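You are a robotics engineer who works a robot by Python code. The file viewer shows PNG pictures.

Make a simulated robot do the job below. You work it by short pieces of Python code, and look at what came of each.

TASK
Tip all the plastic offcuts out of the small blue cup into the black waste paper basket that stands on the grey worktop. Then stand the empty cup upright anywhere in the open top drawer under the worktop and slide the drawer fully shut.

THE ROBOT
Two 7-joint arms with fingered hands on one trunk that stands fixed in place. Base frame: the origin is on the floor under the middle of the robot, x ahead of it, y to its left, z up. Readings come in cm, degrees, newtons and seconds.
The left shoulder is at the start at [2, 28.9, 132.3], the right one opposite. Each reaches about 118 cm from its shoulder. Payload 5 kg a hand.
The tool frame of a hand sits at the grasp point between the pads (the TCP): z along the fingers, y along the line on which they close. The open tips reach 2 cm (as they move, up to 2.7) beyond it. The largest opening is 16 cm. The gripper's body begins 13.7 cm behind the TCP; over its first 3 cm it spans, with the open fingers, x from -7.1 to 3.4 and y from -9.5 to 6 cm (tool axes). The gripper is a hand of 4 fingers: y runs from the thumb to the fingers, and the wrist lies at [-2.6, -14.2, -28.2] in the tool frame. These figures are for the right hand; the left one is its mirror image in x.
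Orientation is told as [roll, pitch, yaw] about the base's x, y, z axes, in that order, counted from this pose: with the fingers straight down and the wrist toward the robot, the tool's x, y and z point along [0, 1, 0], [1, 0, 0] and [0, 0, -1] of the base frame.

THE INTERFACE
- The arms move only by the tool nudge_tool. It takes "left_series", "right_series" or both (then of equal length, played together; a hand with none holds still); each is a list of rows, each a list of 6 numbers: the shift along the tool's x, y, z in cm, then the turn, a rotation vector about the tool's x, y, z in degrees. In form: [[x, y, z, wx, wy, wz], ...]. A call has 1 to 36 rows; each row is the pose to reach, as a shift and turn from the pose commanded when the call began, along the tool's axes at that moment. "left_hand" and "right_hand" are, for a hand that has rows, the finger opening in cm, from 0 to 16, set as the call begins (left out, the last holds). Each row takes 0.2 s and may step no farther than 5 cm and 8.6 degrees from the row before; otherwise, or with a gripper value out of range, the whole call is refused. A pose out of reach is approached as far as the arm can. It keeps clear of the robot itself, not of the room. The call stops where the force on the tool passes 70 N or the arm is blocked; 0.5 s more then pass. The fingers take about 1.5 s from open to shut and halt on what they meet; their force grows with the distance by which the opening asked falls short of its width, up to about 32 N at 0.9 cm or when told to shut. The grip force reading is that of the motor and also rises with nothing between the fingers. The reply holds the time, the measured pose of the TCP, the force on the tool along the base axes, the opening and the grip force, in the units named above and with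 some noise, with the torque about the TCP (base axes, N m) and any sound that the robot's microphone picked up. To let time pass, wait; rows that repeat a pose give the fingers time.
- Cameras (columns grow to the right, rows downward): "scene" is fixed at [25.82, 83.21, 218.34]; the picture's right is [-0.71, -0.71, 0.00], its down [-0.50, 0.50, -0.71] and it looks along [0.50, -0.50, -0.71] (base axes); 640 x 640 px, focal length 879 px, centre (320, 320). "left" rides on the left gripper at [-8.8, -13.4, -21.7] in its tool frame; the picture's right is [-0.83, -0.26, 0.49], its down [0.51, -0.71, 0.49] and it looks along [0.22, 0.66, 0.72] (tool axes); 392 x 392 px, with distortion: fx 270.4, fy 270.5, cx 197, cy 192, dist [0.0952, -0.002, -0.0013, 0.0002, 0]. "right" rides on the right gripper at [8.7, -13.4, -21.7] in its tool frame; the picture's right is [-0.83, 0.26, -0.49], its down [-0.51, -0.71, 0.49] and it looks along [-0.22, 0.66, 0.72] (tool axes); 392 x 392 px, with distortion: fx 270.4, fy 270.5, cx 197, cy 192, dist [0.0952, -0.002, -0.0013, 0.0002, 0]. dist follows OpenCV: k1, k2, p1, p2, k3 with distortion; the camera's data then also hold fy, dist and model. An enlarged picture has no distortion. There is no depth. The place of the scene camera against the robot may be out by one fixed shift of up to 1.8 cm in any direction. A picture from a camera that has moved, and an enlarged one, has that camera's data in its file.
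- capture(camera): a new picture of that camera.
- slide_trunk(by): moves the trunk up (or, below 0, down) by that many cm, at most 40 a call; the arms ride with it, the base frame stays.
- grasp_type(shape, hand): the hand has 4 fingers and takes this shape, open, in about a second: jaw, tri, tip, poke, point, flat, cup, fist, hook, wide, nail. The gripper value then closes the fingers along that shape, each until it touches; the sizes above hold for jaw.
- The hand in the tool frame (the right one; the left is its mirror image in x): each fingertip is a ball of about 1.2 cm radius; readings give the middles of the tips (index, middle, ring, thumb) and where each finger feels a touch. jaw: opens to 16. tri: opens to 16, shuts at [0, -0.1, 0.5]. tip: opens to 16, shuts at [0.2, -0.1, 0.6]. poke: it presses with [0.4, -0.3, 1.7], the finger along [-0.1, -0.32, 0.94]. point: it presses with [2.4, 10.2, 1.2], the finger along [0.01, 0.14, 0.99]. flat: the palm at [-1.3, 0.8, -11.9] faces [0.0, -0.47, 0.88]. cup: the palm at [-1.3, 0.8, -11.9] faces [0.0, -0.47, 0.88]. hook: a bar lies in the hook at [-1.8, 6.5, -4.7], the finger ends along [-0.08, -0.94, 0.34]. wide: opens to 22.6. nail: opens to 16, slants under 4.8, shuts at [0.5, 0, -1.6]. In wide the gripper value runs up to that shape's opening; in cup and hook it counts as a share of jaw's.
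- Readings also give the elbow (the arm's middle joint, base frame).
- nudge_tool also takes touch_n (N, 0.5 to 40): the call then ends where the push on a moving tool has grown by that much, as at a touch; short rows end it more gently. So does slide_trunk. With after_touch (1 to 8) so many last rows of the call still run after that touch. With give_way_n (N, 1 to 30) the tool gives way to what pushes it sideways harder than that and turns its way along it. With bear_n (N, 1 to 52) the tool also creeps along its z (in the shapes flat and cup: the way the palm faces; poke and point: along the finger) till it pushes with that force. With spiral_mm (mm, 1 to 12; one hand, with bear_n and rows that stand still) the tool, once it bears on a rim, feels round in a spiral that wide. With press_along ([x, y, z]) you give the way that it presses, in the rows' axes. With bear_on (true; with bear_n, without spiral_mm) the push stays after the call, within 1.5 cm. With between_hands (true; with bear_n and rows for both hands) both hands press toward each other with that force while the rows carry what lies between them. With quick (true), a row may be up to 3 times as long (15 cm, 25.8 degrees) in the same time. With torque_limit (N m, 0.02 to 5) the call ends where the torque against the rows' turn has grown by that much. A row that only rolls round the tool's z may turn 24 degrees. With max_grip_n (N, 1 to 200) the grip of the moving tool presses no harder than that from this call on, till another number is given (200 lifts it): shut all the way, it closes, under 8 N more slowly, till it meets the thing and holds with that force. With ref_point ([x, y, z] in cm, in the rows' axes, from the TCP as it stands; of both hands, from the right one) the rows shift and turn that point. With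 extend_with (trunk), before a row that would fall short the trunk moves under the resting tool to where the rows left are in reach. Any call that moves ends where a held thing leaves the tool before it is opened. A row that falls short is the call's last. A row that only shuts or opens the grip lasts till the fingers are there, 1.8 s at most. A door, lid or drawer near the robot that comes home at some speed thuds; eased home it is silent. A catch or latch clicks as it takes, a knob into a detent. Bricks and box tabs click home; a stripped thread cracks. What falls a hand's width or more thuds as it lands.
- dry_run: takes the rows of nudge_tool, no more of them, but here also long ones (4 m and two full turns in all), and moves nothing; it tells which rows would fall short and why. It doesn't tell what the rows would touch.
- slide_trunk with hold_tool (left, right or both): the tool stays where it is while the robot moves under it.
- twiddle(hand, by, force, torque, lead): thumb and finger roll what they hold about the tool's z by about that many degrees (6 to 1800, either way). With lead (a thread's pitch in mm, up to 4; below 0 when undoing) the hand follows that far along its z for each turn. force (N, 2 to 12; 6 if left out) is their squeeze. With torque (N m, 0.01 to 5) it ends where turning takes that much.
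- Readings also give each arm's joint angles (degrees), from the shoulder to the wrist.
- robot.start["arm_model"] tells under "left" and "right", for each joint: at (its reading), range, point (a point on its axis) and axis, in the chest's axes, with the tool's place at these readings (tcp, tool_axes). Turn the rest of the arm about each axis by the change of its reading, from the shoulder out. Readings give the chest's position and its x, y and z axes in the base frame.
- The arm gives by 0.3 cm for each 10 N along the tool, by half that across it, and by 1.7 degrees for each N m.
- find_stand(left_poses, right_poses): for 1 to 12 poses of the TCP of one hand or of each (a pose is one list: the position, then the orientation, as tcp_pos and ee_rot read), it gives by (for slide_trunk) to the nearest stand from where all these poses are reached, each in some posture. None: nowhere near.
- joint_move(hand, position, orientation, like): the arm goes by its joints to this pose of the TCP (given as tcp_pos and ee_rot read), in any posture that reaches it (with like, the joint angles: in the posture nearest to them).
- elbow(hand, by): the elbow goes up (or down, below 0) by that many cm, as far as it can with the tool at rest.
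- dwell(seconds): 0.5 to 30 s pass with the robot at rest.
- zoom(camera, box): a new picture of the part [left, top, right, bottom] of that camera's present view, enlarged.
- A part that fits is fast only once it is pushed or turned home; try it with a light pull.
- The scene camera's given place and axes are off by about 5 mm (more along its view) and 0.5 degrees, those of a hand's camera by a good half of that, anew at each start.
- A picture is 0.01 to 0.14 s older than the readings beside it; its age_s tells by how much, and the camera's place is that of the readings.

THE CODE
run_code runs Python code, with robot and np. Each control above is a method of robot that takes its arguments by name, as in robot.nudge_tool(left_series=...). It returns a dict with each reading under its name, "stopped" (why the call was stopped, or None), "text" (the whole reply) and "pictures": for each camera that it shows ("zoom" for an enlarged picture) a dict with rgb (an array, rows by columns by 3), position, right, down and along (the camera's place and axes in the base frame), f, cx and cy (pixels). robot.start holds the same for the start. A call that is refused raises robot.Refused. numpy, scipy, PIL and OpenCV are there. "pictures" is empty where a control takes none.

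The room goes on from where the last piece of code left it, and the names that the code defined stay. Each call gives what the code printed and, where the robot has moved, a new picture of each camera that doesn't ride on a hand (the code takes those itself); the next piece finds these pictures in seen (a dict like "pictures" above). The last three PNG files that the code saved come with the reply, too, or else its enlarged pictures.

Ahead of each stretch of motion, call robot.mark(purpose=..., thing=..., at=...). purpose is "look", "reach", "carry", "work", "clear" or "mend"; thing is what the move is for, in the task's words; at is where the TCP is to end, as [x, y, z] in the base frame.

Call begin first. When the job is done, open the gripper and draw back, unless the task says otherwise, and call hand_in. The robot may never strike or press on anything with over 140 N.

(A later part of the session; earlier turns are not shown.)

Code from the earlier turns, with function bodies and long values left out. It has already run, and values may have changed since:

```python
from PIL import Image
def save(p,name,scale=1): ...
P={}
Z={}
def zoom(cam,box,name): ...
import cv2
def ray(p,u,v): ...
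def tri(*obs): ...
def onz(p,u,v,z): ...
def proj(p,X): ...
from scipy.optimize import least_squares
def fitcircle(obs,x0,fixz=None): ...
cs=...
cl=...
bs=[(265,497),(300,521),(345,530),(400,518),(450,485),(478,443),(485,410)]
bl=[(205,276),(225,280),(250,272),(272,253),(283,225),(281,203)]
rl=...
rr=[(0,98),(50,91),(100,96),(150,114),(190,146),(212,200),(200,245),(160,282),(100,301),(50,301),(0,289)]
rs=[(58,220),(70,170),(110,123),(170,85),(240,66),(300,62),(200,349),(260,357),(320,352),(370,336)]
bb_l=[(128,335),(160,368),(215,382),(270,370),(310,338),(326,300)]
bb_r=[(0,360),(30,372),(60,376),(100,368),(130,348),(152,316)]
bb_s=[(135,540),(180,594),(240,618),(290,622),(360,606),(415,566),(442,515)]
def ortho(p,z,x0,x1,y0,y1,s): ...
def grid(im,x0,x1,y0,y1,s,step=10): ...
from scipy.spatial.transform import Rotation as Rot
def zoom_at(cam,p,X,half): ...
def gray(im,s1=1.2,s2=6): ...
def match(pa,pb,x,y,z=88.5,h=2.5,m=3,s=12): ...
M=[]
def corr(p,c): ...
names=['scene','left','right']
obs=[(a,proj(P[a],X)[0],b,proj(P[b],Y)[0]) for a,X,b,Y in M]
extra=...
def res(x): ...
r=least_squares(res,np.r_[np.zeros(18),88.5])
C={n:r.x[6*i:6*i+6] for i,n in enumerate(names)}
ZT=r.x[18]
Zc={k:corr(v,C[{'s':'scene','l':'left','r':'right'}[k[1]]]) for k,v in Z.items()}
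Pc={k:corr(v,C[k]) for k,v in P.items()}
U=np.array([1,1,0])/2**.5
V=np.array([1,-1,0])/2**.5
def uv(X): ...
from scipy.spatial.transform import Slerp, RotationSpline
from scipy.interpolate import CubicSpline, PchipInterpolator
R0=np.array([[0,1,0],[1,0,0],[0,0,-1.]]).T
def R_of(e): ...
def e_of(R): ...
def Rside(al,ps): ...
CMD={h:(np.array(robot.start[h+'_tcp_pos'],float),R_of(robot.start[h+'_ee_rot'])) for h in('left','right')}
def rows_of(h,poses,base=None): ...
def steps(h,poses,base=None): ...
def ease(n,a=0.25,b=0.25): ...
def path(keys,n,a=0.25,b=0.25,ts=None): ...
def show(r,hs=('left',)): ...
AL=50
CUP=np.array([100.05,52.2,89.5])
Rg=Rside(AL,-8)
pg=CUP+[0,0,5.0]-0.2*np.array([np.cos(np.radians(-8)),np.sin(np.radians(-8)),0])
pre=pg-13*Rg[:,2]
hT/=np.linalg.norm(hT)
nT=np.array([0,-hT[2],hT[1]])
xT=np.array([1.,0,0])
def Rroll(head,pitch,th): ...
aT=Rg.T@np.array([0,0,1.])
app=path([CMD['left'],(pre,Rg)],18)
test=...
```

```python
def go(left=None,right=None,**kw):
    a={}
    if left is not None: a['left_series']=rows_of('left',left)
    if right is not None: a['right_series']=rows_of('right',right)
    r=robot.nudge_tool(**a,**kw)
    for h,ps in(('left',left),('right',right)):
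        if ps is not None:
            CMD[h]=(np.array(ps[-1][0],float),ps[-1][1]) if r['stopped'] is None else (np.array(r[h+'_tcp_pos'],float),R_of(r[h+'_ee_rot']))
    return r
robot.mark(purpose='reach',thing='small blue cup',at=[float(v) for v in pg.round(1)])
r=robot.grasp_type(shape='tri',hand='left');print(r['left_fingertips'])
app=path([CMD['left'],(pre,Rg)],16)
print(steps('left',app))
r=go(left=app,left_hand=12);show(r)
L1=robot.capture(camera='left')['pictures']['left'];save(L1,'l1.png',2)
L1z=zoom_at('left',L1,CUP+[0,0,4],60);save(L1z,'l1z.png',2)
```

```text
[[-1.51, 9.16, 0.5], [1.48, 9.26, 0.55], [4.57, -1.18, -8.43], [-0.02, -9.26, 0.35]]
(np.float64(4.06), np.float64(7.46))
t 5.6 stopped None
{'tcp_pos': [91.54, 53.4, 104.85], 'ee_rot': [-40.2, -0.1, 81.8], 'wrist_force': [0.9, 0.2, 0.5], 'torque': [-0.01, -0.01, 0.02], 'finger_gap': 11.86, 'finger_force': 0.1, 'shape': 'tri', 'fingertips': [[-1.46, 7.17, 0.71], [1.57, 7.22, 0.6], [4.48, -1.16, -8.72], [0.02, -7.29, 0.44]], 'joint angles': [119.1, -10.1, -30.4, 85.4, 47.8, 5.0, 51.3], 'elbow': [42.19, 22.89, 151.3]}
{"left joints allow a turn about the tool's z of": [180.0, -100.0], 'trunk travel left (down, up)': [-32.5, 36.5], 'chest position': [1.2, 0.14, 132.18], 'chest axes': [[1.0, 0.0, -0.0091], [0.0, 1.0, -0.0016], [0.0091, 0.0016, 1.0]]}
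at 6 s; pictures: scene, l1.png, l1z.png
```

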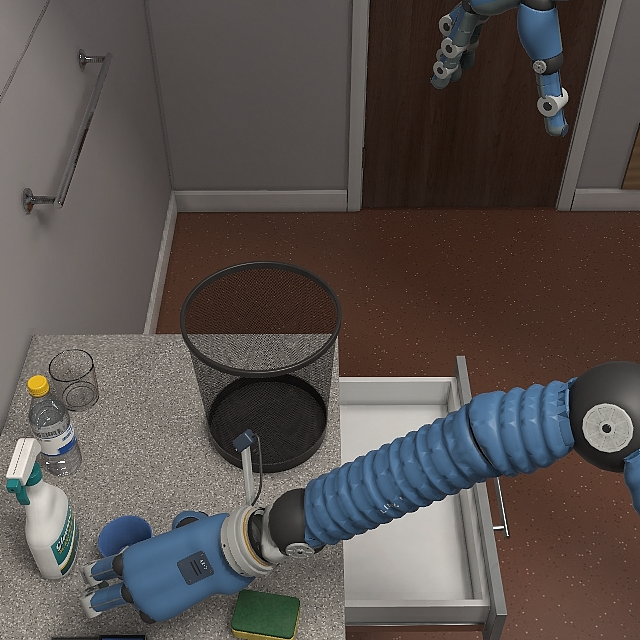

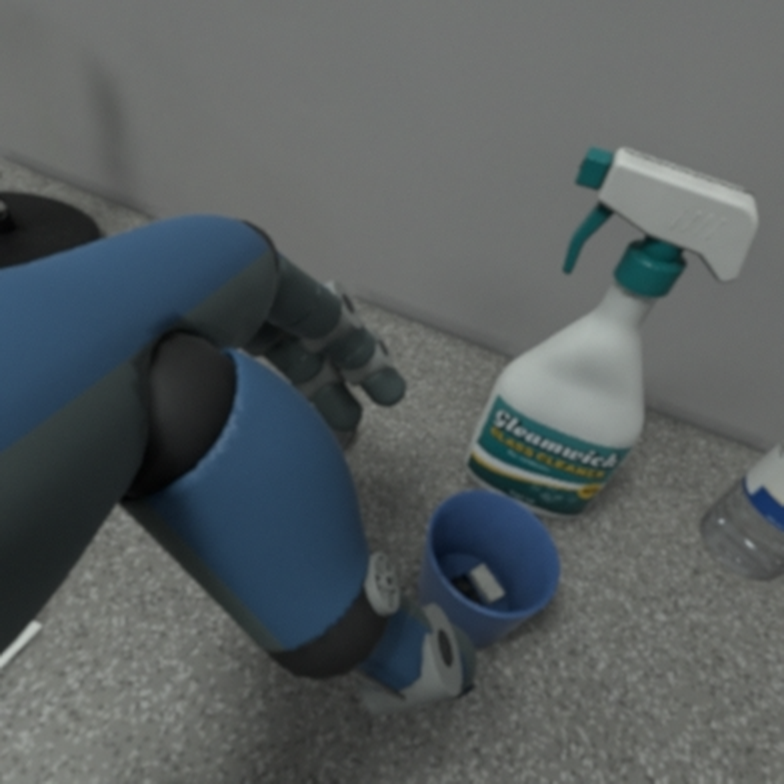

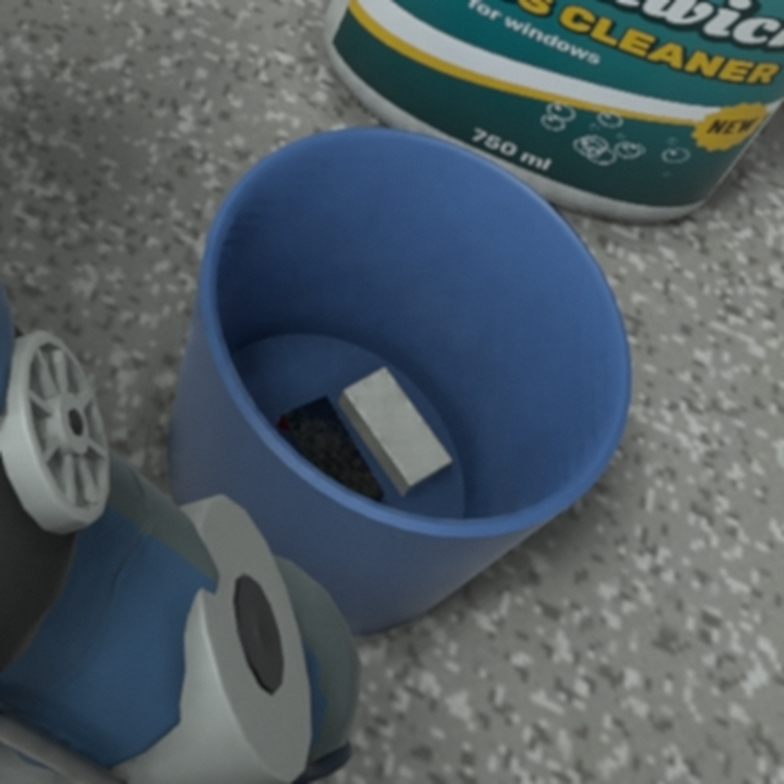

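```python
c1=[(200,285),(212,222),(255,165),(320,134),(370,127),(450,141),(530,187),(590,254),(625,330),(631,390),(615,455),(570,510),(520,531),(460,536),(390,527),(320,492),(255,432),(215,360)]
c1=[(u/2,v/2) for u,v in c1]
# more worktop matches: scene and first left picture against this view
obs1=[]
for (x,y) in [(100,44),(108,47),(105,42),(95,42),(114,50),(110,40)]:
    X=np.array([x,y,89.5]);pb=zoom_at('left',L1,X,50)
    for nm,pa in(('scene',zoom_at('scene',P['scene'],X,54)),('left',Z['zl_near']),('left',Z['zl_cup'])):
        Y,sc=match(pa,pb,x,y,z=89.5,h=2)
        if sc>0.55: obs1.append((nm,proj(P[nm],X)[0],proj(L1,Y)[0]));print(nm,x,y,(Y-X).round(2),round(sc,2))
def camR(p): return np.stack([p['right'],p['down'],p['along']],1)
def corr_to(p,c,pref):
    T=camR(p)@camR(pref).T
    return corr(p,np.r_[T@c[:3],T@c[3:]])
def res2(x):
    out=res(x[:19]);C={n:x[6*i:6*i+6] for i,n in enumerate(names)};z=x[18];e=x[23:29]
    q=corr(corr_to(L1,C['left'],P['left']),e);qz=corr(corr_to(L1z,C['left'],P['left']),e)
    for a,ua,ub in obs1:
        o,d=ray(corr(P[a],C[a]),*ua);A=o+d*(z-o[2])/d[2]
        o,d=ray(q,*ub);Bq=o+d*(z-o[2])/d[2];out+=list((A-Bq)[:2]/0.1)
    for p,pts in((corr(Z['zs_cup'],C['scene']),cs),(corr(Z['zl_cup'],C['left']),cl),(qz,c1)):
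        for u,v in pts:
            o,d=ray(p,u,v);X=o+d*(x[21]-o[2])/d[2];out.append((np.hypot(X[0]-x[19],X[1]-x[20])-x[22])/0.1)
    return out+list(e/0.1)
rr2=least_squares(res2,np.r_[np.zeros(18),89.5,100,52.2,96.5,4.27,np.zeros(6)]);np.set_printoptions(suppress=True)
print(rr2.x.round(2),np.abs(rr2.fun).max());print('sd',np.sqrt(np.diag(np.linalg.inv(rr2.jac.T@rr2.jac))).round(2)[18:23])
zoom('scene',[420,340,520,440],'zs_front');zoom('scene',[160,245,360,445],'zs_basket2');save(L1z,'l1z.png',1)
```

```text
left 100 44 [-3.    0.17  0.  ] 0.72
scene 108 47 [ 0.33 -0.25  0.  ] 0.64
left 108 47 [-0.75  0.    0.  ] 0.83
left 108 47 [-0.67  0.    0.  ] 0.89
scene 105 42 [ 0.25 -0.33  0.  ] 0.62
left 105 42 [-0.67 -0.08  0.  ] 0.6
left 105 42 [-0.75 -0.25  0.  ] 0.57
left 95 42 [-2.92  0.08  0.  ] 0.85
scene 114 50 [ 0.42 -0.25  0.  ] 0.97
left 114 50 [-0.75  0.    0.  ] 0.94
[ 1.45 -2.25 -1.57 -0.24 -0.03 -0.26 -0.62 -0.24  0.21 -0.32 -0.04  0.08
  0.05  0.57 -0.26  0.55  0.45  0.05 93.92 98.06 50.9  99.87  4.01  0.05
 -0.08 -0.04 -0.12 -0.13  0.24] 14.900983048671463
sd [0.31 0.18 0.13 0.29 0.02]
zs_front (640, 640, 3) {'position': array([ 25.82,  83.21, 218.34]), 'right': array([-0.7074, -0.7068,  0.    ]), 'down': array([-0.4986,  0.4991, -0.7087]), 'along': array([ 0.5009, -0.5014, -0.7055]), 'f': 5626.8, 'cx': -640.0, 'cy': -128.0, 'age_s': 0.024}
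zs_basket2 (640, 640, 3) {'position': array([ 25.82,  83.21, 218.34]), 'right': array([-0.7074, -0.7068,  0.    ]), 'down': array([-0.4986,  0.4991, -0.7087]), 'along': array([ 0.5009, -0.5014, -0.7055]), 'f': 2813.4, 'cx': 512.0, 'cy': 240.0, 'age_s': 0.024}
at 6 s; pictures: zs_front.png, zs_basket2.png, l1z.png
```

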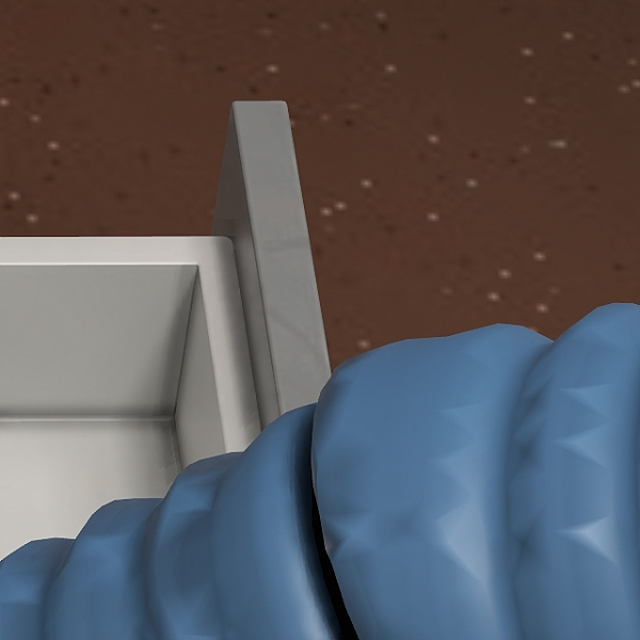

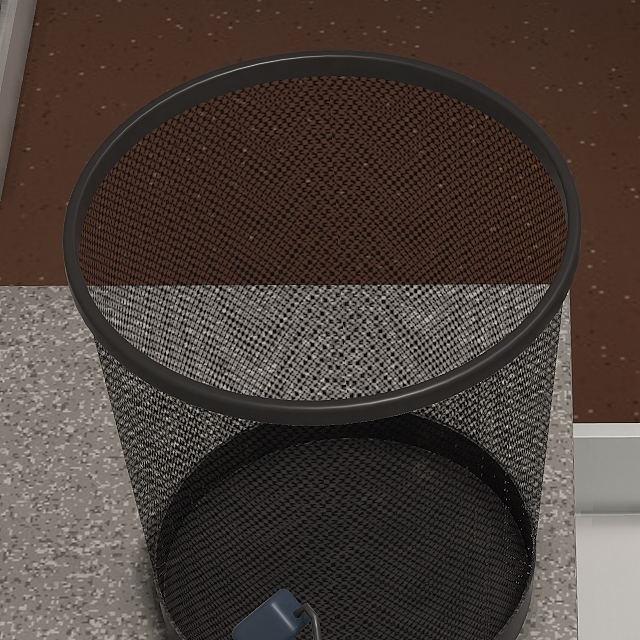

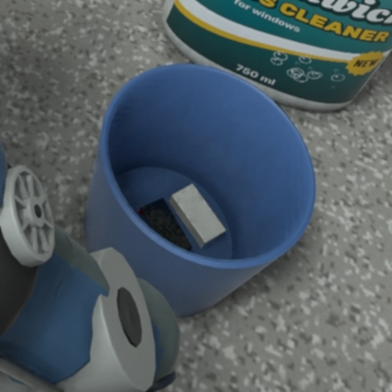

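```python
obs1=[o for i,o in enumerate(obs1) if i not in (0,7)]
rr2=least_squares(res2,np.r_[np.zeros(18),89.5,100,52.2,96.5,4.27,np.zeros(6)])
print(rr2.x.round(2),np.abs(rr2.fun).max());print('sd',np.sqrt(np.diag(np.linalg.inv(rr2.jac.T@rr2.jac))).round(2)[18:23])
print(fitcircle([(Z['zl_cup'],cl),(L1z,c1)],[100,53,97,4]))
C={n:rr2.x[6*i:6*i+6] for i,n in enumerate(names)};ZT=rr2.x[18]
Zc={k:corr(v,C[{'s':'scene','l':'left','r':'right'}[k[1]]]) for k,v in Z.items()}
Pc={k:corr(v,C[k]) for k,v in P.items()}
rs2=[(64,250),(80,185),(130,120),(220,70),(330,52),(440,72),(530,125),(574,200),(578,255),(545,330),(460,395),(330,422),(200,402),(105,342)]
print('basket rim outer',fitcircle([(Zc['zs_basket2'],rs2)],[104,17,118,13],118.6))
print('basket rim',fitcircle([(Zc['zl_basket'],rl),(Zc['zr_basket'],rr),(Zc['zs_basket'],rs)],[100,10,118,13]))
for nm,o in [('front top far outer',((Zc['zs_front'],287,101),(Zc['zr_dr'],318,252))),('front top far inner',((Zc['zs_front'],233,101),(Zc['zr_dr'],313,239))),('box top',((Zc['zs_dr1'],387,132),(Zc['zr_dr'],272,248))),('floor',((Zc['zs_dr1'],375,208),(Zc['zr_dr'],256,251))),('handle',((Zc['zs_dr1'],520,372),(Zc['zr_dr'],156,367)))]:
    X,e=tri(*o);print(nm,uv(X),e)
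print('edge',uv(onz(Zc['zs_dr2'],34,20,ZT)),uv(onz(Zc['zs_dr2'],48,630,ZT)),uv(onz(Zc['zr_dr'],277,57,ZT)),uv(onz(Zc['zr_dr'],0,134,ZT)))
rd=robot.capture(camera='left');print(rd.get('left_tcp_pos'),rd.get('left_ee_rot'))
```

```text
[ 0.04 -0.72 -0.11 -0.02 -0.21 -0.23 -0.33 -0.05  0.23 -0.29  0.11  0.02
  0.2   0.2  -0.24  0.06  0.15 -0.05 90.58 99.33 51.87 97.58  4.21  0.02
 -0.02 -0.04 -0.02 -0.03  0.01] 1.7442507457554512
sd [0.36 0.2  0.14 0.31 0.03]
(array([99.22, 52.14, 97.88,  4.15]), np.float64(0.38))
basket rim outer (array([104.41,  17.16, 117.86,  13.16]), np.float64(0.37))
basket rim (array([103.94,  17.42, 119.05,  12.61]), np.float64(0.35))
front top far outer [46.49 83.33 85.53] [0.06, 0.06]
front top far inner [48.27 83.21 85.68] [0.06, 0.06]
box top [49.54 78.6  82.98] [0.14, 0.14]
floor [49.86 78.48 75.7 ] [0.13, 0.13]
handle [42.84 62.71 79.  ] [0.1, 0.1]
edge [72.77 56.56 90.58] [72.87 20.75 90.58] [72.59 84.91 90.58] [72.63 52.06 90.58]
None None
at 6 s; pictures: none, as the robot has not moved
```

```python
CMD['left']=(np.array([91.55,53.4,104.8]),R_of([-40.1,-0.05,81.9]))
CUP=np.array([99.3,51.95,90.5])
fw=np.array([np.cos(np.radians(-8)),np.sin(np.radians(-8)),0])
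pg=CUP+[0,0,4.7]-0.2*fw
robot.mark(purpose='reach',thing='small blue cup',at=[float(v) for v in pg.round(1)])
fin=path([CMD['left'],(pg,Rg)],7,0.25,0.5);print(steps('left',fin))
r=go(left=fin);show(r)
L2=robot.capture(camera='left')['pictures']['left'];L2z=zoom_at('left',L2,CUP+[0,0,4],90)
im=cv2.resize(L2z['rgb'],None,fx=2,fy=2,interpolation=cv2.INTER_CUBIC)
for a in np.linspace(0,2*np.pi,36):
    u,v=proj(corr_to(L2z,C['left'],P['left']),CUP+[4.21*np.cos(a),4.21*np.sin(a),7.05])[0];cv2.circle(im,(int(2*u),int(2*v)),2,(255,255,0),-1)
Image.fromarray(im).save('l2z.png')
zoom('scene',[60,480,220,640],'zs_grasp')
```

```text
(np.float64(2.81), np.float64(0.03))
t 7.6 stopped None
{'tcp_pos': [99.2, 51.74, 95.02], 'ee_rot': [-39.9, 0.2, 82.2], 'wrist_force': [1.2, -0.1, -0.6], 'torque': [-0.01, 0.01, 0.03], 'finger_gap': 11.86, 'finger_force': 0.0, 'shape': 'tri', 'fingertips': [[-1.46, 7.17, 0.71], [1.57, 7.22, 0.6], [4.48, -1.16, -8.72], [0.02, -7.29, 0.44]], 'joint angles': [95.8, -15.8, -52.1, 63.4, 57.0, -8.7, 65.1], 'elbow': [45.68, 19.36, 134.52]}
{"left joints allow a turn about the tool's z of": [130.0, -50.0], 'trunk travel left (down, up)': [-32.5, 36.5], 'chest position': [1.31, 0.16, 132.21], 'chest axes': [[1.0, -0.0001, -0.0096], [0.0001, 1.0, -0.0014], [0.0096, 0.0014, 1.0]]}
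zs_grasp (640, 640, 3) {'position': array([ 25.82,  83.21, 218.34]), 'right': array([-0.7074, -0.7068,  0.    ]), 'down': array([-0.4986,  0.4991, -0.7087]), 'along': array([ 0.5009, -0.5014, -0.7055]), 'f': 3516.8, 'cx': 1040.0, 'cy': -640.0, 'age_s': 0.035}
at 8 s; pictures: scene, l2z.png, zs_grasp.png
```

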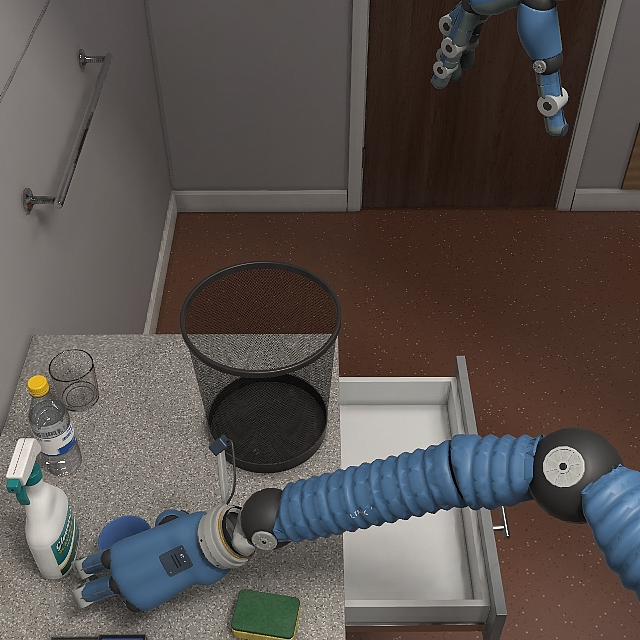

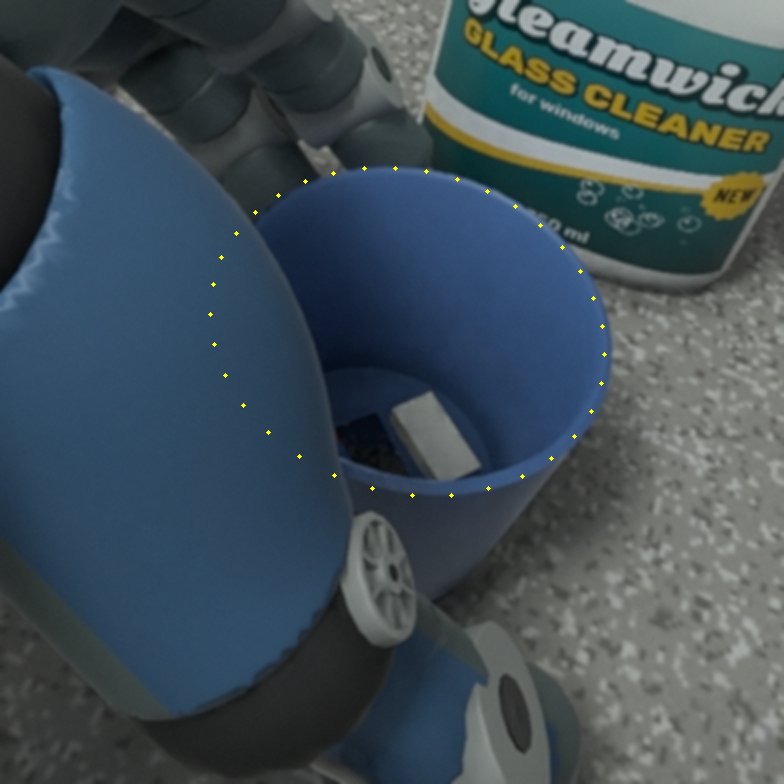

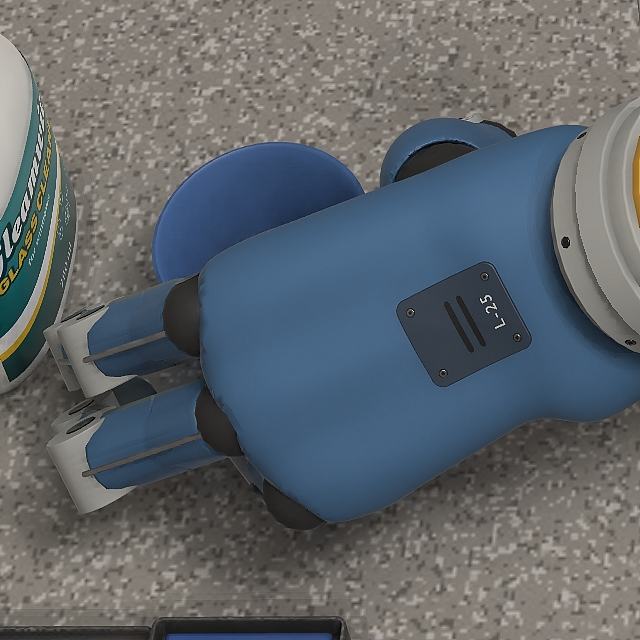

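```python
r=go(left=[CMD['left']],left_hand=0,max_grip_n=12);show(r)
L3=robot.capture(camera='left')['pictures']['left'];L3z=zoom_at('left',L3,CUP+[0,0,4],90)
def overlay(pz,c,a,name,rad=4.21):
    im=cv2.resize(pz['rgb'],None,fx=2,fy=2,interpolation=cv2.INTER_CUBIC)
    e1=np.cross(a,[0.3,1,0.1]);e1/=np.linalg.norm(e1);e2=np.cross(a,e1)
    for t in np.linspace(0,2*np.pi,36):
        u,v=proj(corr_to(pz,C['left'],P['left']),c+rad*(np.cos(t)*e1+np.sin(t)*e2))[0];cv2.circle(im,(int(2*u),int(2*v)),2,(255,255,0),-1)
    Image.fromarray(im).save(name)
overlay(L3z,CUP+[0,0,7.05],np.array([0,0,1.]),'l3z.png')
```

```text
t 10.9 stopped None
{'tcp_pos': [99.01, 51.88, 94.98], 'ee_rot': [-39.9, 0.2, 82.2], 'wrist_force': [0.2, -0.5, -0.7], 'mean force': [-0.21, 0.03, 0.1], 'torque': [-0.01, -0.03, -0.01], 'finger_gap': 6.71, 'finger_force': 11.6, 'shape': 'tri', 'fingertips': [[-1.51, 4.58, 0.72], [1.51, 4.45, 0.59], [4.49, -0.74, -10.3], [0.0, -4.93, 0.47]], 'touch': [[-1.28, 3.72, 0.23], [1.29, 3.54, 0.68], None, [-0.03, -3.84, 0.38]], 'joint angles': [95.9, -15.7, -51.8, 63.6, 57.0, -8.5, 64.9], 'elbow': [45.92, 19.44, 134.52]}
{"left joints allow a turn about the tool's z of": [130.0, -50.0], 'trunk travel left (down, up)': [-32.5, 36.5], 'chest position': [1.31, 0.16, 132.21], 'chest axes': [[1.0, 0.0, -0.0096], [0.0, 1.0, -0.0014], [0.0096, 0.0014, 1.0]]}
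at 11 s; pictures: scene, l3z.png
```

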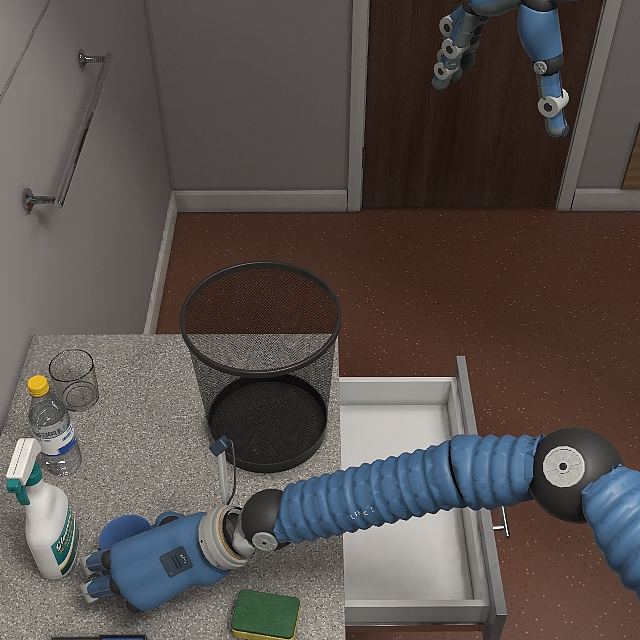

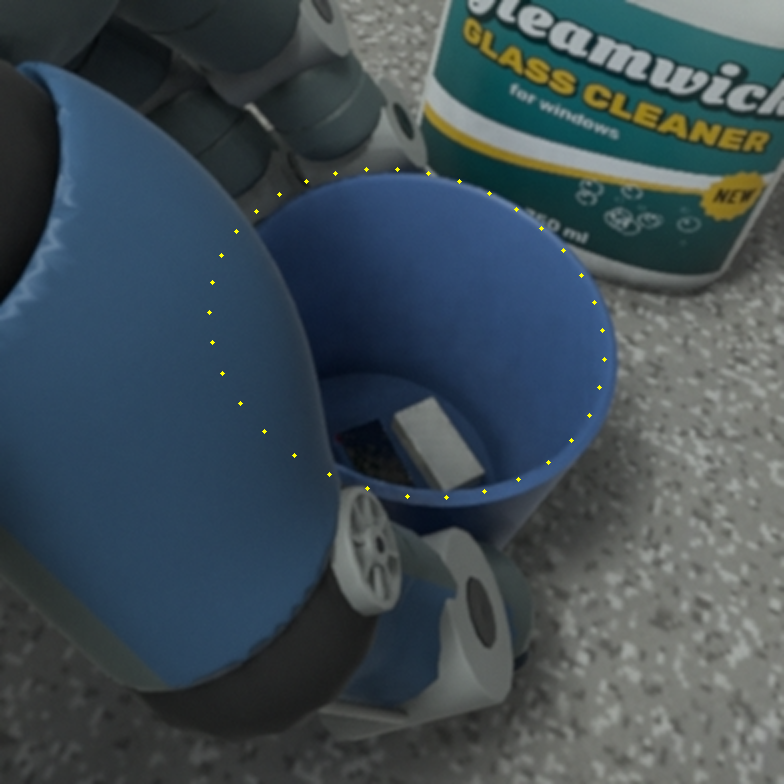

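```python
pm=np.array([99.1,51.8,95.0]);Rm=R_of([-39.9,0.2,82.2])
aT=Rm.T@np.array([0,0,1.]);baseT=Rm.T@(CUP+[0.05,-0.2,0]-pm);rimT=baseT+7.05*aT
e1=np.array([0,1.,0]);e1-=aT*(e1@aT);e1/=np.linalg.norm(e1);e2=np.cross(aT,e1)
circ=[np.cos(t)*e1+np.sin(t)*e2 for t in np.linspace(0,2*np.pi,16,endpoint=False)]
cupS=[(*(rimT+4.2*c),0) for c in circ]+[(*(baseT+3.4*c),0) for c in circ]
handS=[(0,-4.9,0.5,1.3),(0,-6.5,-3,2),(-1,-7.5,-8,2.5),(0,-7,-13,3),(-1.5,4.6,.7,1.3),(1.5,4.6,.7,1.3),(-1.5,7,-3,1.6),(1.5,7,-3,1.6),(-1.7,7,-8,1.9),(1.5,7,-8,1.9),(5,5,-7,2),(4.8,1,-6,2),(2,1,-13,5.7),(2,-3,-17,5.7),(2.6,-8,-21,5.5),(2.6,-14.2,-28.2,6),(-8.8,-13.4,-21.7,3),(-4,-11,-22,2)]
SPH=np.array(cupS+handS,float)
BC=np.array([104.2,17.3]);BZ=119.6
def d_basket(X):
    rr_=np.hypot(X[:,0]-BC[0],X[:,1]-BC[1]);a=np.array([11.2,90.5]);b=np.array([12.8,BZ-0.5]);q=np.stack([rr_,X[:,2]],1)
    t=np.clip((q-a)@(b-a)/((b-a)@(b-a)),0,1);return np.linalg.norm(q-a-t[:,None]*(b-a),axis=1)-0.6
def d_spray(X):
    return np.hypot(np.maximum(np.hypot(X[:,0]-109.5,X[:,1]-60)-5.5,0),np.maximum(X[:,2]-117,0))
def report(ps,fs):
    for i,(p,R) in enumerate(ps):
        X=p+SPH[:,:3]@R.T;a=R@aT;dn=np.array([0,0,-1.])+a*a[2];dn/=np.linalg.norm(dn)+1e-9
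        print(i,p.round(1),'tilt',round(np.degrees(np.arccos(np.clip(a[2],-1,1)))),'lip',(p+R@rimT+4.2*dn).round(1),[(round(float((f(X)-SPH[:,3]).min()),1),int((f(X)-SPH[:,3]).argmin())) for f in fs])
A=np.array
K=[CMD['left'],(A([98.6,51.6,104.]),Rg),(A([98,47,119.]),Rroll(32,30,42)),(A([100,36,129.]),Rroll(17,20,58)),(A([104.5,22,130.]),Rroll(2,10,90))]
carry=path(K,19,0.25,0.25);print(steps('left',carry));report(carry,[d_basket,d_spray])
K2=[K[-1],(A([105.8,19.3,128.3]),Rroll(-4,4,122)),(A([106,19,127.3]),Rroll(-7,0,160)),(A([106,19,127.8]),Rroll(-7,-4,200))]
pour=path(K2,20,0.15,0.2);print(steps('left',pour,K[-1]));report(pour,[d_basket])
print(robot.dry_run(left_series=rows_of('left',carry[::2]+pour[1::2]))['text'])
```

```text
(np.float64(4.72), np.float64(7.98))
0 [99.1 52.  95.7] tilt 0 lip [96.9 48.5 98.2] [(10.1, 48), (2.2, 36)]
1 [99.  52.  97.1] tilt 0 lip [96.7 48.6 99.6] [(10.1, 48), (2.3, 36)]
2 [98.8 51.9 99.5] tilt 0 lip [ 95.6  49.5 102. ] [(10.4, 48), (2.5, 36)]
3 [ 98.7  51.7 102.8] tilt 0 lip [ 95.7  48.9 105.3] [(11.3, 48), (2.7, 36)]
4 [ 98.5  51.2 107. ] tilt 1 lip [ 96.8  47.4 109.4] [(13.2, 48), (3.0, 36)]
5 [ 98.2  50.1 111.5] tilt 3 lip [ 96.6  46.1 113.9] [(12.9, 34), (3.7, 36)]
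6 [ 98.1  48.5 115.9] tilt 6 lip [ 96.4  44.4 118. ] [(11.9, 33), (4.7, 36)]
7 [ 98.   46.7 119.5] tilt 10 lip [ 96.2  42.5 121.4] [(10.8, 33), (6.8, 37)]
8 [ 98.3  44.1 123.1] tilt 14 lip [ 96.4  39.8 124.6] [(9.4, 32), (9.6, 37)]
9 [ 98.9  40.8 126.4] tilt 18 lip [ 96.8  36.4 127.5] [(8.0, 32), (13.4, 16)]
10 [ 99.7  37.4 128.6] tilt 23 lip [ 97.4  33.  129.2] [(6.5, 26), (16.8, 17)]
11 [100.4  34.5 129.2] tilt 29 lip [ 98.   30.  129.4] [(5.0, 26), (19.3, 18)]
12 [101.1  31.6 129.5] tilt 34 lip [ 98.7  27.3 129.2] [(4.3, 25), (21.6, 18)]
13 [102.   28.9 129.7] tilt 40 lip [ 99.5  24.6 128.9] [(4.4, 25), (24.0, 19)]
14 [102.8  26.4 129.9] tilt 46 lip [100.3  22.2 128.6] [(5.1, 24), (26.2, 20)]
15 [103.5  24.4 130. ] tilt 50 lip [101.   20.4 128.3] [(6.0, 24), (27.8, 20)]
16 [104.1  23.1 130. ] tilt 53 lip [101.5  19.2 128. ] [(6.8, 24), (29.0, 20)]
17 [104.4  22.3 130. ] tilt 55 lip [101.8  18.5 127.9] [(7.3, 24), (29.6, 21)]
18 [104.5  22.  130. ] tilt 56 lip [101.9  18.2 127.8] [(7.4, 24), (29.9, 21)]
(np.float64(0.81), np.float64(6.83))
0 [104.6  21.9 129.9] tilt 57 lip [102.   18.1 127.7] [(7.4, 33)]
1 [104.7  21.5 129.7] tilt 59 lip [102.2  17.8 127.3] [(7.3, 33)]
2 [105.   20.9 129.4] tilt 64 lip [102.6  17.4 126.6] [(7.1, 33)]
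3 [105.3  20.2 129. ] tilt 70 lip [103.1  17.1 125.8] [(7.0, 33)]
4 [105.6  19.7 128.7] tilt 76 lip [103.5  16.9 125.1] [(6.7, 34)]
5 [105.8  19.4 128.4] tilt 82 lip [103.8  16.9 124.4] [(6.2, 34)]
6 [105.8  19.2 128.2] tilt 87 lip [104.1  17.1 123.9] [(5.8, 34)]
7 [105.9  19.2 127.9] tilt 93 lip [104.4  17.4 123.4] [(5.4, 34)]
8 [105.9  19.1 127.7] tilt 99 lip [104.7  17.7 122.9] [(5.1, 34)]
9 [106.   19.  127.5] tilt 105 lip [105.1  18.  122.6] [(4.8, 34)]
10 [106.   19.  127.4] tilt 110 lip [105.4  18.4 122.3] [(4.6, 34)]
11 [106.   19.  127.3] tilt 116 lip [105.8  18.7 122.2] [(4.5, 34)]
12 [106.   19.  127.3] tilt 121 lip [106.1  19.  122.2] [(4.4, 34)]
13 [106.   19.  127.3] tilt 126 lip [106.5  19.3 122.2] [(4.4, 34)]
14 [106.   19.  127.4] tilt 131 lip [106.9  19.5 122.4] [(3.8, 45)]
15 [106.   19.  127.5] tilt 136 lip [107.2  19.7 122.5] [(2.8, 45)]
16 [106.   19.  127.6] tilt 139 lip [107.6  19.7 122.8] [(1.9, 45)]
17 [106.   19.  127.7] tilt 142 lip [107.8  19.7 122.9] [(1.3, 45)]
18 [106.   19.  127.8] tilt 143 lip [107.9  19.6 123.1] [(0.9, 45)]
19 [106.   19.  127.8] tilt 143 lip [107.9  19.6 123.1] [(0.8, 45)]
every row is in reach
left fingertips at the last pose, as now bent (base frame): [[109.3, 16.0, 125.4], [108.8, 15.0, 128.2], [96.6, 13.1, 129.3], [103.9, 23.1, 128.9]]
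at 11 s; pictures: scene
```

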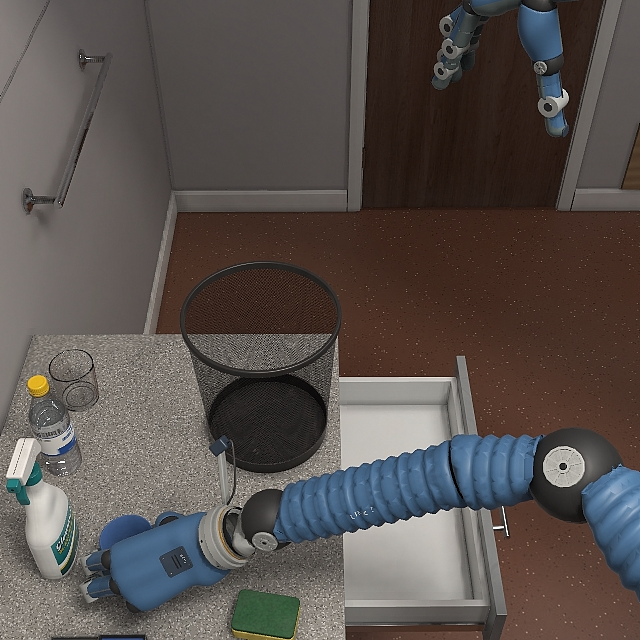

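```python
K=[CMD['left'],(A([98.2,51.5,104.]),Rg),(A([97.5,47,119.5]),Rroll(32,30,42)),(A([100,36,130.]),Rroll(17,20,56)),(A([104.5,21.5,130.5]),Rroll(2,10,86))]
carry=path(K,21,0.25,0.25);print(steps('left',carry))
robot.mark(purpose='carry',thing='small blue cup',at=[104.5,21.5,130.5])
r=go(left=carry);show(r)
L4=robot.capture(camera='left')['pictures']['left'];save(L4,'l4.png',2)
p,R=np.array(r['left_tcp_pos']),R_of(r['left_ee_rot'])
overlay(zoom_at('left',L4,p+R@(rimT-3*aT),90),p+R@rimT,R@aT,'l4z.png')
zoom('scene',[160,190,400,430],'zs_over')
```

```text
(np.float64(4.6), np.float64(7.03))
t 16.2 stopped None
{'tcp_pos': [104.72, 21.27, 130.56], 'ee_rot': [-5.1, -41.9, 6.0], 'wrist_force': [-1.0, -0.1, 0.2], 'torque': [-0.04, 0.06, -0.02], 'finger_gap': 6.67, 'finger_force': 12.1, 'shape': 'tri', 'fingertips': [[-1.65, 4.52, 0.6], [1.51, 4.45, 0.59], [4.49, -0.74, -10.3], [0.0, -4.93, 0.47]], 'touch': [[-1.31, 3.76, 0.26], [1.31, 3.52, 0.67], None, [-0.09, -3.79, 0.29]], 'joint angles': [133.4, -11.1, -8.1, 74.5, 5.5, 19.5, 12.7], 'elbow': [36.45, 21.15, 159.85]}
{"left joints allow a turn about the tool's z of": [30.0, -10.0], 'trunk travel left (down, up)': [-32.5, 36.5], 'chest position': [1.27, -0.01, 132.24], 'chest axes': [[1.0, 0.0, -0.0094], [0.0, 1.0, -0.0005], [0.0094, 0.0005, 1.0]]}
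zs_over (640, 640, 3) {'position': array([ 25.82,  83.21, 218.34]), 'right': array([-0.7074, -0.7068,  0.    ]), 'down': array([-0.4986,  0.4991, -0.7087]), 'along': array([ 0.5009, -0.5014, -0.7055]), 'f': 2344.5, 'cx': 426.7, 'cy': 346.7, 'age_s': 0.033}
at 16 s; pictures: scene, l4.png, l4z.png, zs_over.png
```

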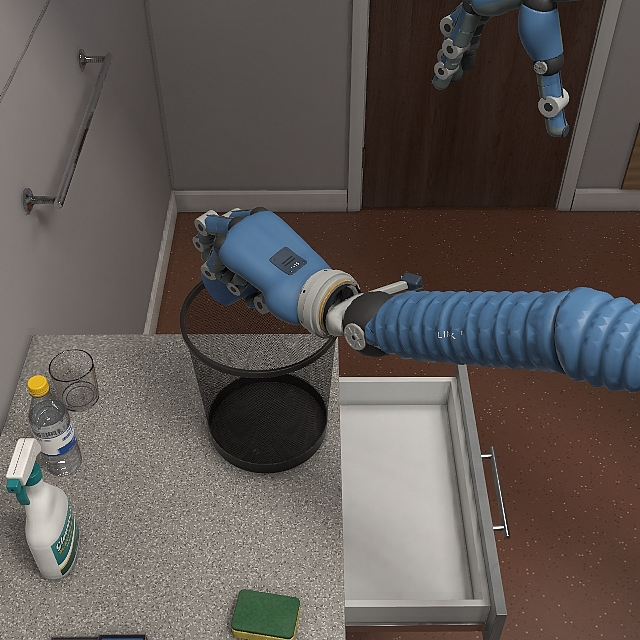

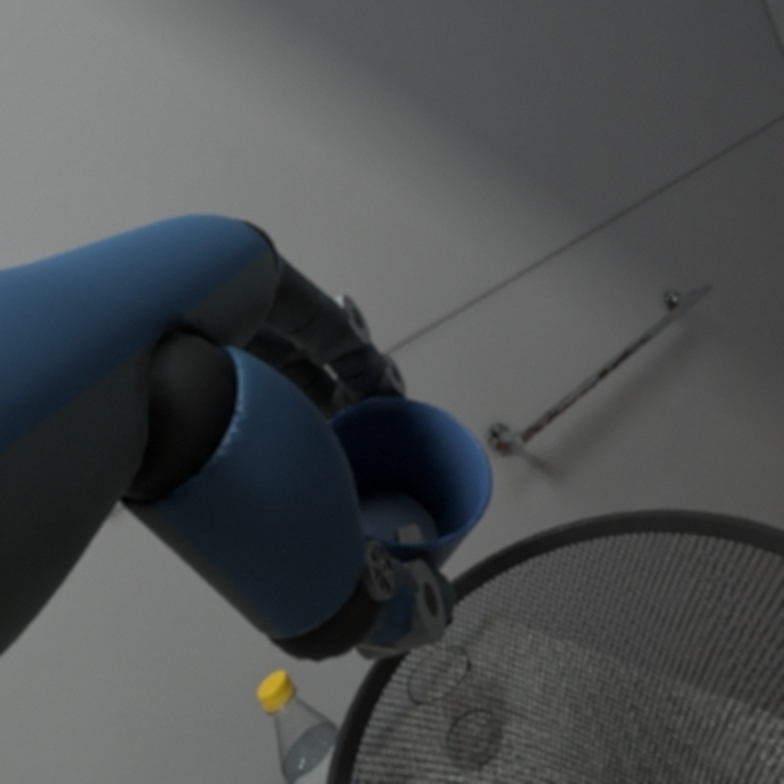

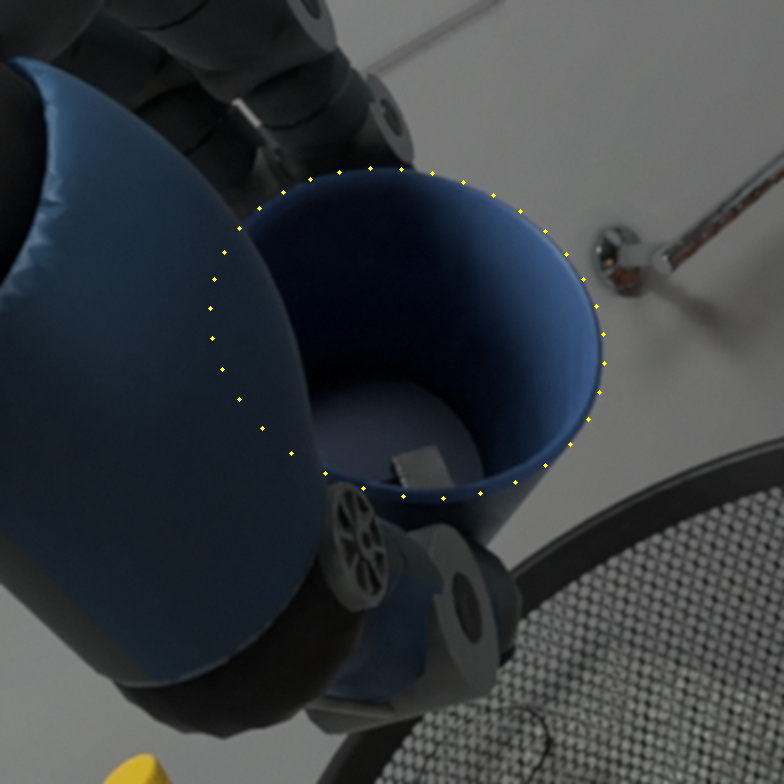

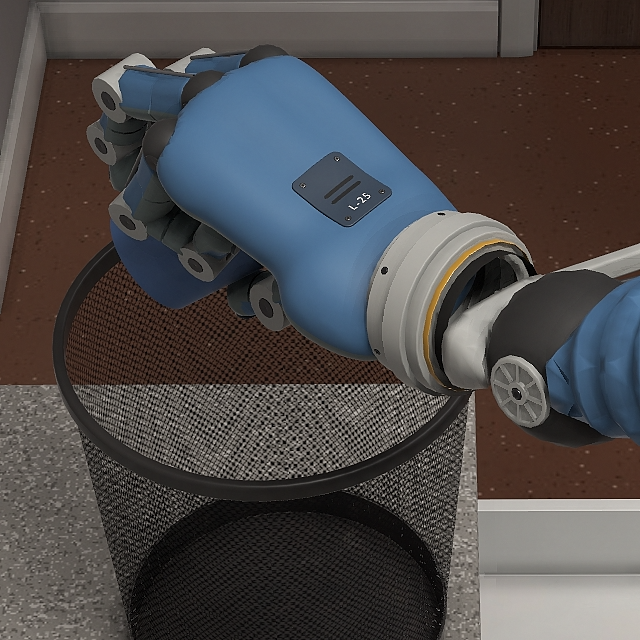

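```python
K2=[CMD['left'],(A([105.6,19.3,129.0]),Rroll(-4,4,122)),(A([105.8,19,128.2]),Rroll(-7,0,160)),(A([105.8,19,130.2]),Rroll(-7,-4,200))]
pour=path(K2,20,0.15,0.2);print(steps('left',pour));report(pour[8::2],[d_basket])
d=robot.dry_run(left_series=rows_of('left',pour))['text'];print(d)
assert 'every row is in reach' in d
robot.mark(purpose='work',thing='tip the plastic offcuts out of the small blue cup into the waste paper basket',at=[105.8,19,130.2])
r=go(left=pour);show(r);print(r['text'][-300:])
L5=robot.capture(camera='left')['pictures']['left'];save(L5,'l5.png',2)
p,R=np.array(r['left_tcp_pos']),R_of(r['left_ee_rot'])
overlay(zoom_at('left',L5,p+R@(rimT-3*aT),90),p+R@rimT,R@aT,'l5z.png')
zoom('scene',[200,345,335,480],'zs_in')
```

```text
(np.float64(0.63), np.float64(7.06))
0 [105.7  19.1 128.6] tilt 97 lip [104.4  17.6 123.9] [(5.9, 34)]
1 [105.8  19.  128.3] tilt 109 lip [105.1  18.3 123.2] [(5.4, 34)]
2 [105.8  19.  128.2] tilt 120 lip [105.9  19.  123.1] [(5.2, 34)]
3 [105.8  19.  128.7] tilt 131 lip [106.6  19.5 123.7] [(5.2, 45)]
4 [105.8  19.  129.6] tilt 139 lip [107.3  19.7 124.7] [(3.9, 45)]
5 [105.8  19.  130.1] tilt 143 lip [107.7  19.6 125.4] [(3.2, 45)]
every row is in reach
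left fingertips at the last pose, as now bent (base frame): [[109.0, 16.1, 127.7], [108.6, 15.0, 130.6], [96.4, 13.1, 131.7], [103.7, 23.1, 131.3]]
t 20.7 stopped None
{'tcp_pos': [105.83, 18.71, 130.04], 'ee_rot': [105.6, 13.1, -56.6], 'wrist_force': [0.6, -1.3, -0.4], 'torque': [0.03, 0.01, -0.02], 'finger_gap': 6.73, 'finger_force': 12.3, 'shape': 'tri', 'fingertips': [[-1.45, 4.43, 0.59], [1.4, 4.45, 0.72], [4.49, -0.74, -10.3], [0.0, -4.93, 0.47]], 'touch': [[-1.1, 3.7, 0.39], [1.3, 3.62, 0.63], None, [-0.07, -3.81, 0.45]], 'joint angles': [124.3, -13.9, -1.6, 75.4, 7.3, 45.9, -106.2], 'elbow': [40.11, 18.23, 153.64]}
{"left joints allow a turn about the tool's z of": [30.0, -90.0], 'trunk travel left (down, up)': [-32.5, 36.5], 'chest position': [1.21, 0.01, 132.14], 'chest axes': [[1.0, 0.0, -0.0096], [0.0, 1.0, -0.0001], [0.0096, 0.0001, 1.0]], 'heard': 'thud, thud, thud, thud'}
 -80.5, 14.3]
right_elbow: [33.15, -21.27, 163.7]
left joints allow a turn about the tool's z of: [30.0, -90.0]
trunk travel left (down, up): [-32.5, 36.5]
chest position: [1.21, 0.01, 132.14]
chest axes: [[1.0, 0.0, -0.0096], [0.0, 1.0, -0.0001], [0.0096, 0.0001, 1.0]]
heard: thud, thud, thud, thud
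zs_in (640, 640, 3) {'position': array([ 25.82,  83.21, 218.34]), 'right': array([-0.7074, -0.7068,  0.    ]), 'down': array([-0.4986,  0.4991, -0.7087]), 'along': array([ 0.5009, -0.5014, -0.7055]), 'f': 4168.0, 'cx': 568.9, 'cy': -118.5, 'age_s': 0.041}
at 21 s; pictures: scene, l5.png, l5z.png, zs_in.png
```

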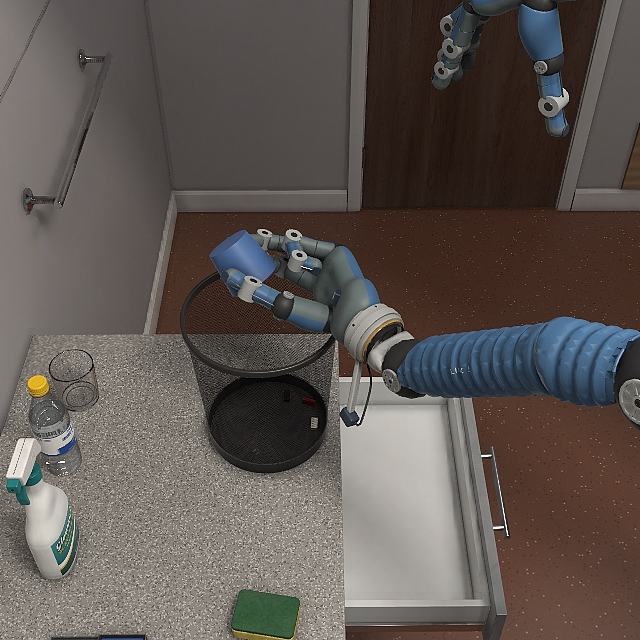

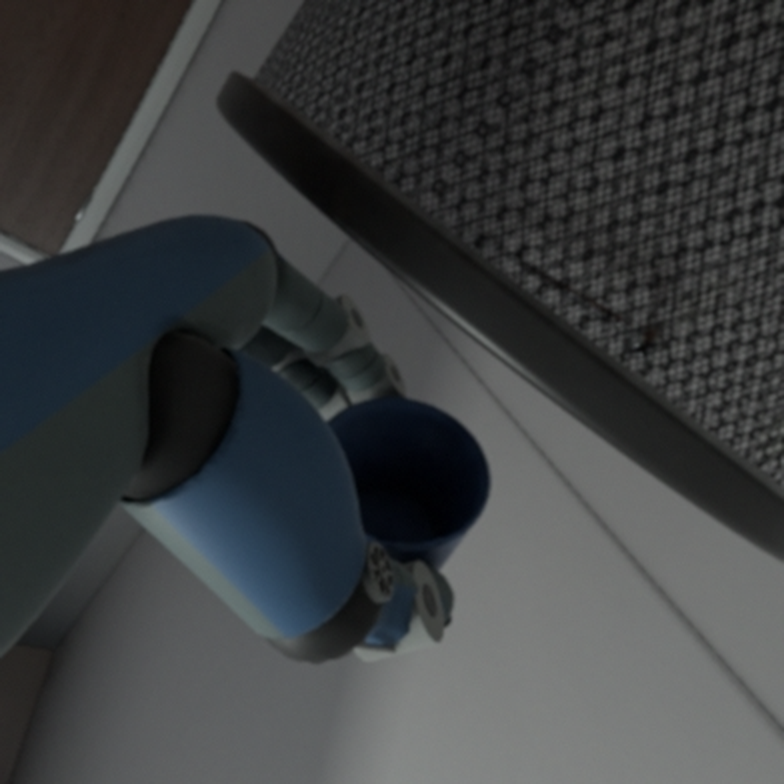

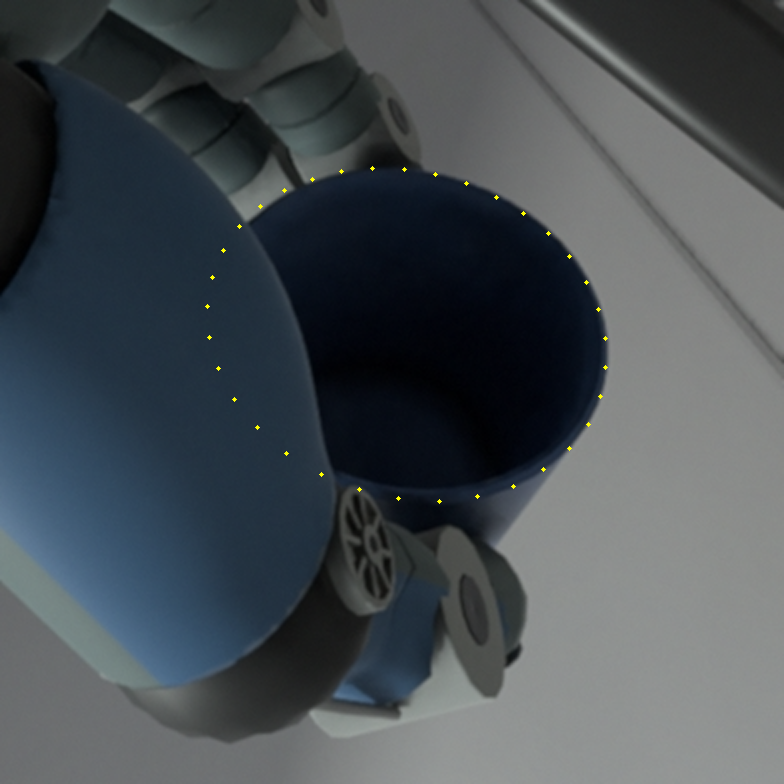

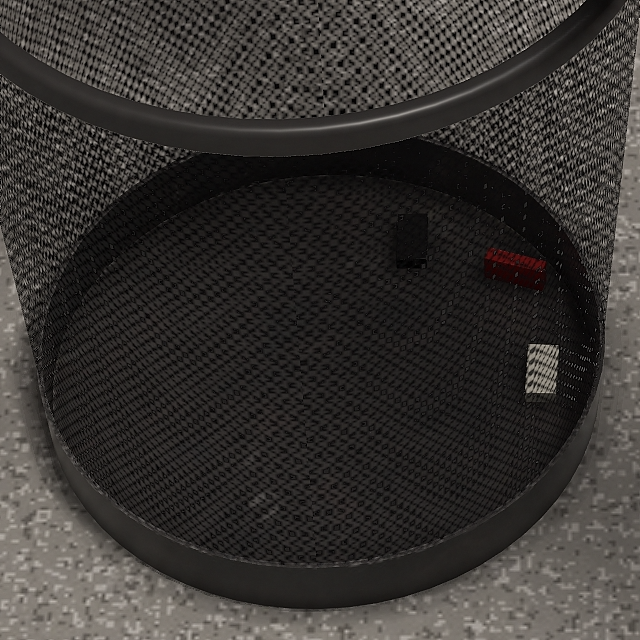

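```python
def avgzoom(cam,box,n=5):
    ps=[robot.zoom(camera=cam,box=box)['pictures']['zoom'] for _ in range(n)]
    return np.mean([q['rgb'] for q in ps],0)
def gam(a,g=0.55,k=1.6): return (255*np.clip(k*(a/255.)**g,0,1)).astype(np.uint8)
Image.fromarray(gam(avgzoom('scene',[235,370,345,480],2),0.8,2.6)).resize((1100,1100),Image.BICUBIC).save('a.png')
Image.fromarray(gam(avgzoom('left',[160,190,255,285],4),0.6,2.2)).resize((700,700),Image.BICUBIC).save('b.png')
Rr1=robot.capture(camera='right')['pictures']['right']
Image.fromarray(gam(avgzoom('right',[0,170,95,265],2),0.8,2.2)).resize((900,900),Image.BICUBIC).save('c.png')
```

```text
at 21 s; pictures: a.png, b.png, c.png
```

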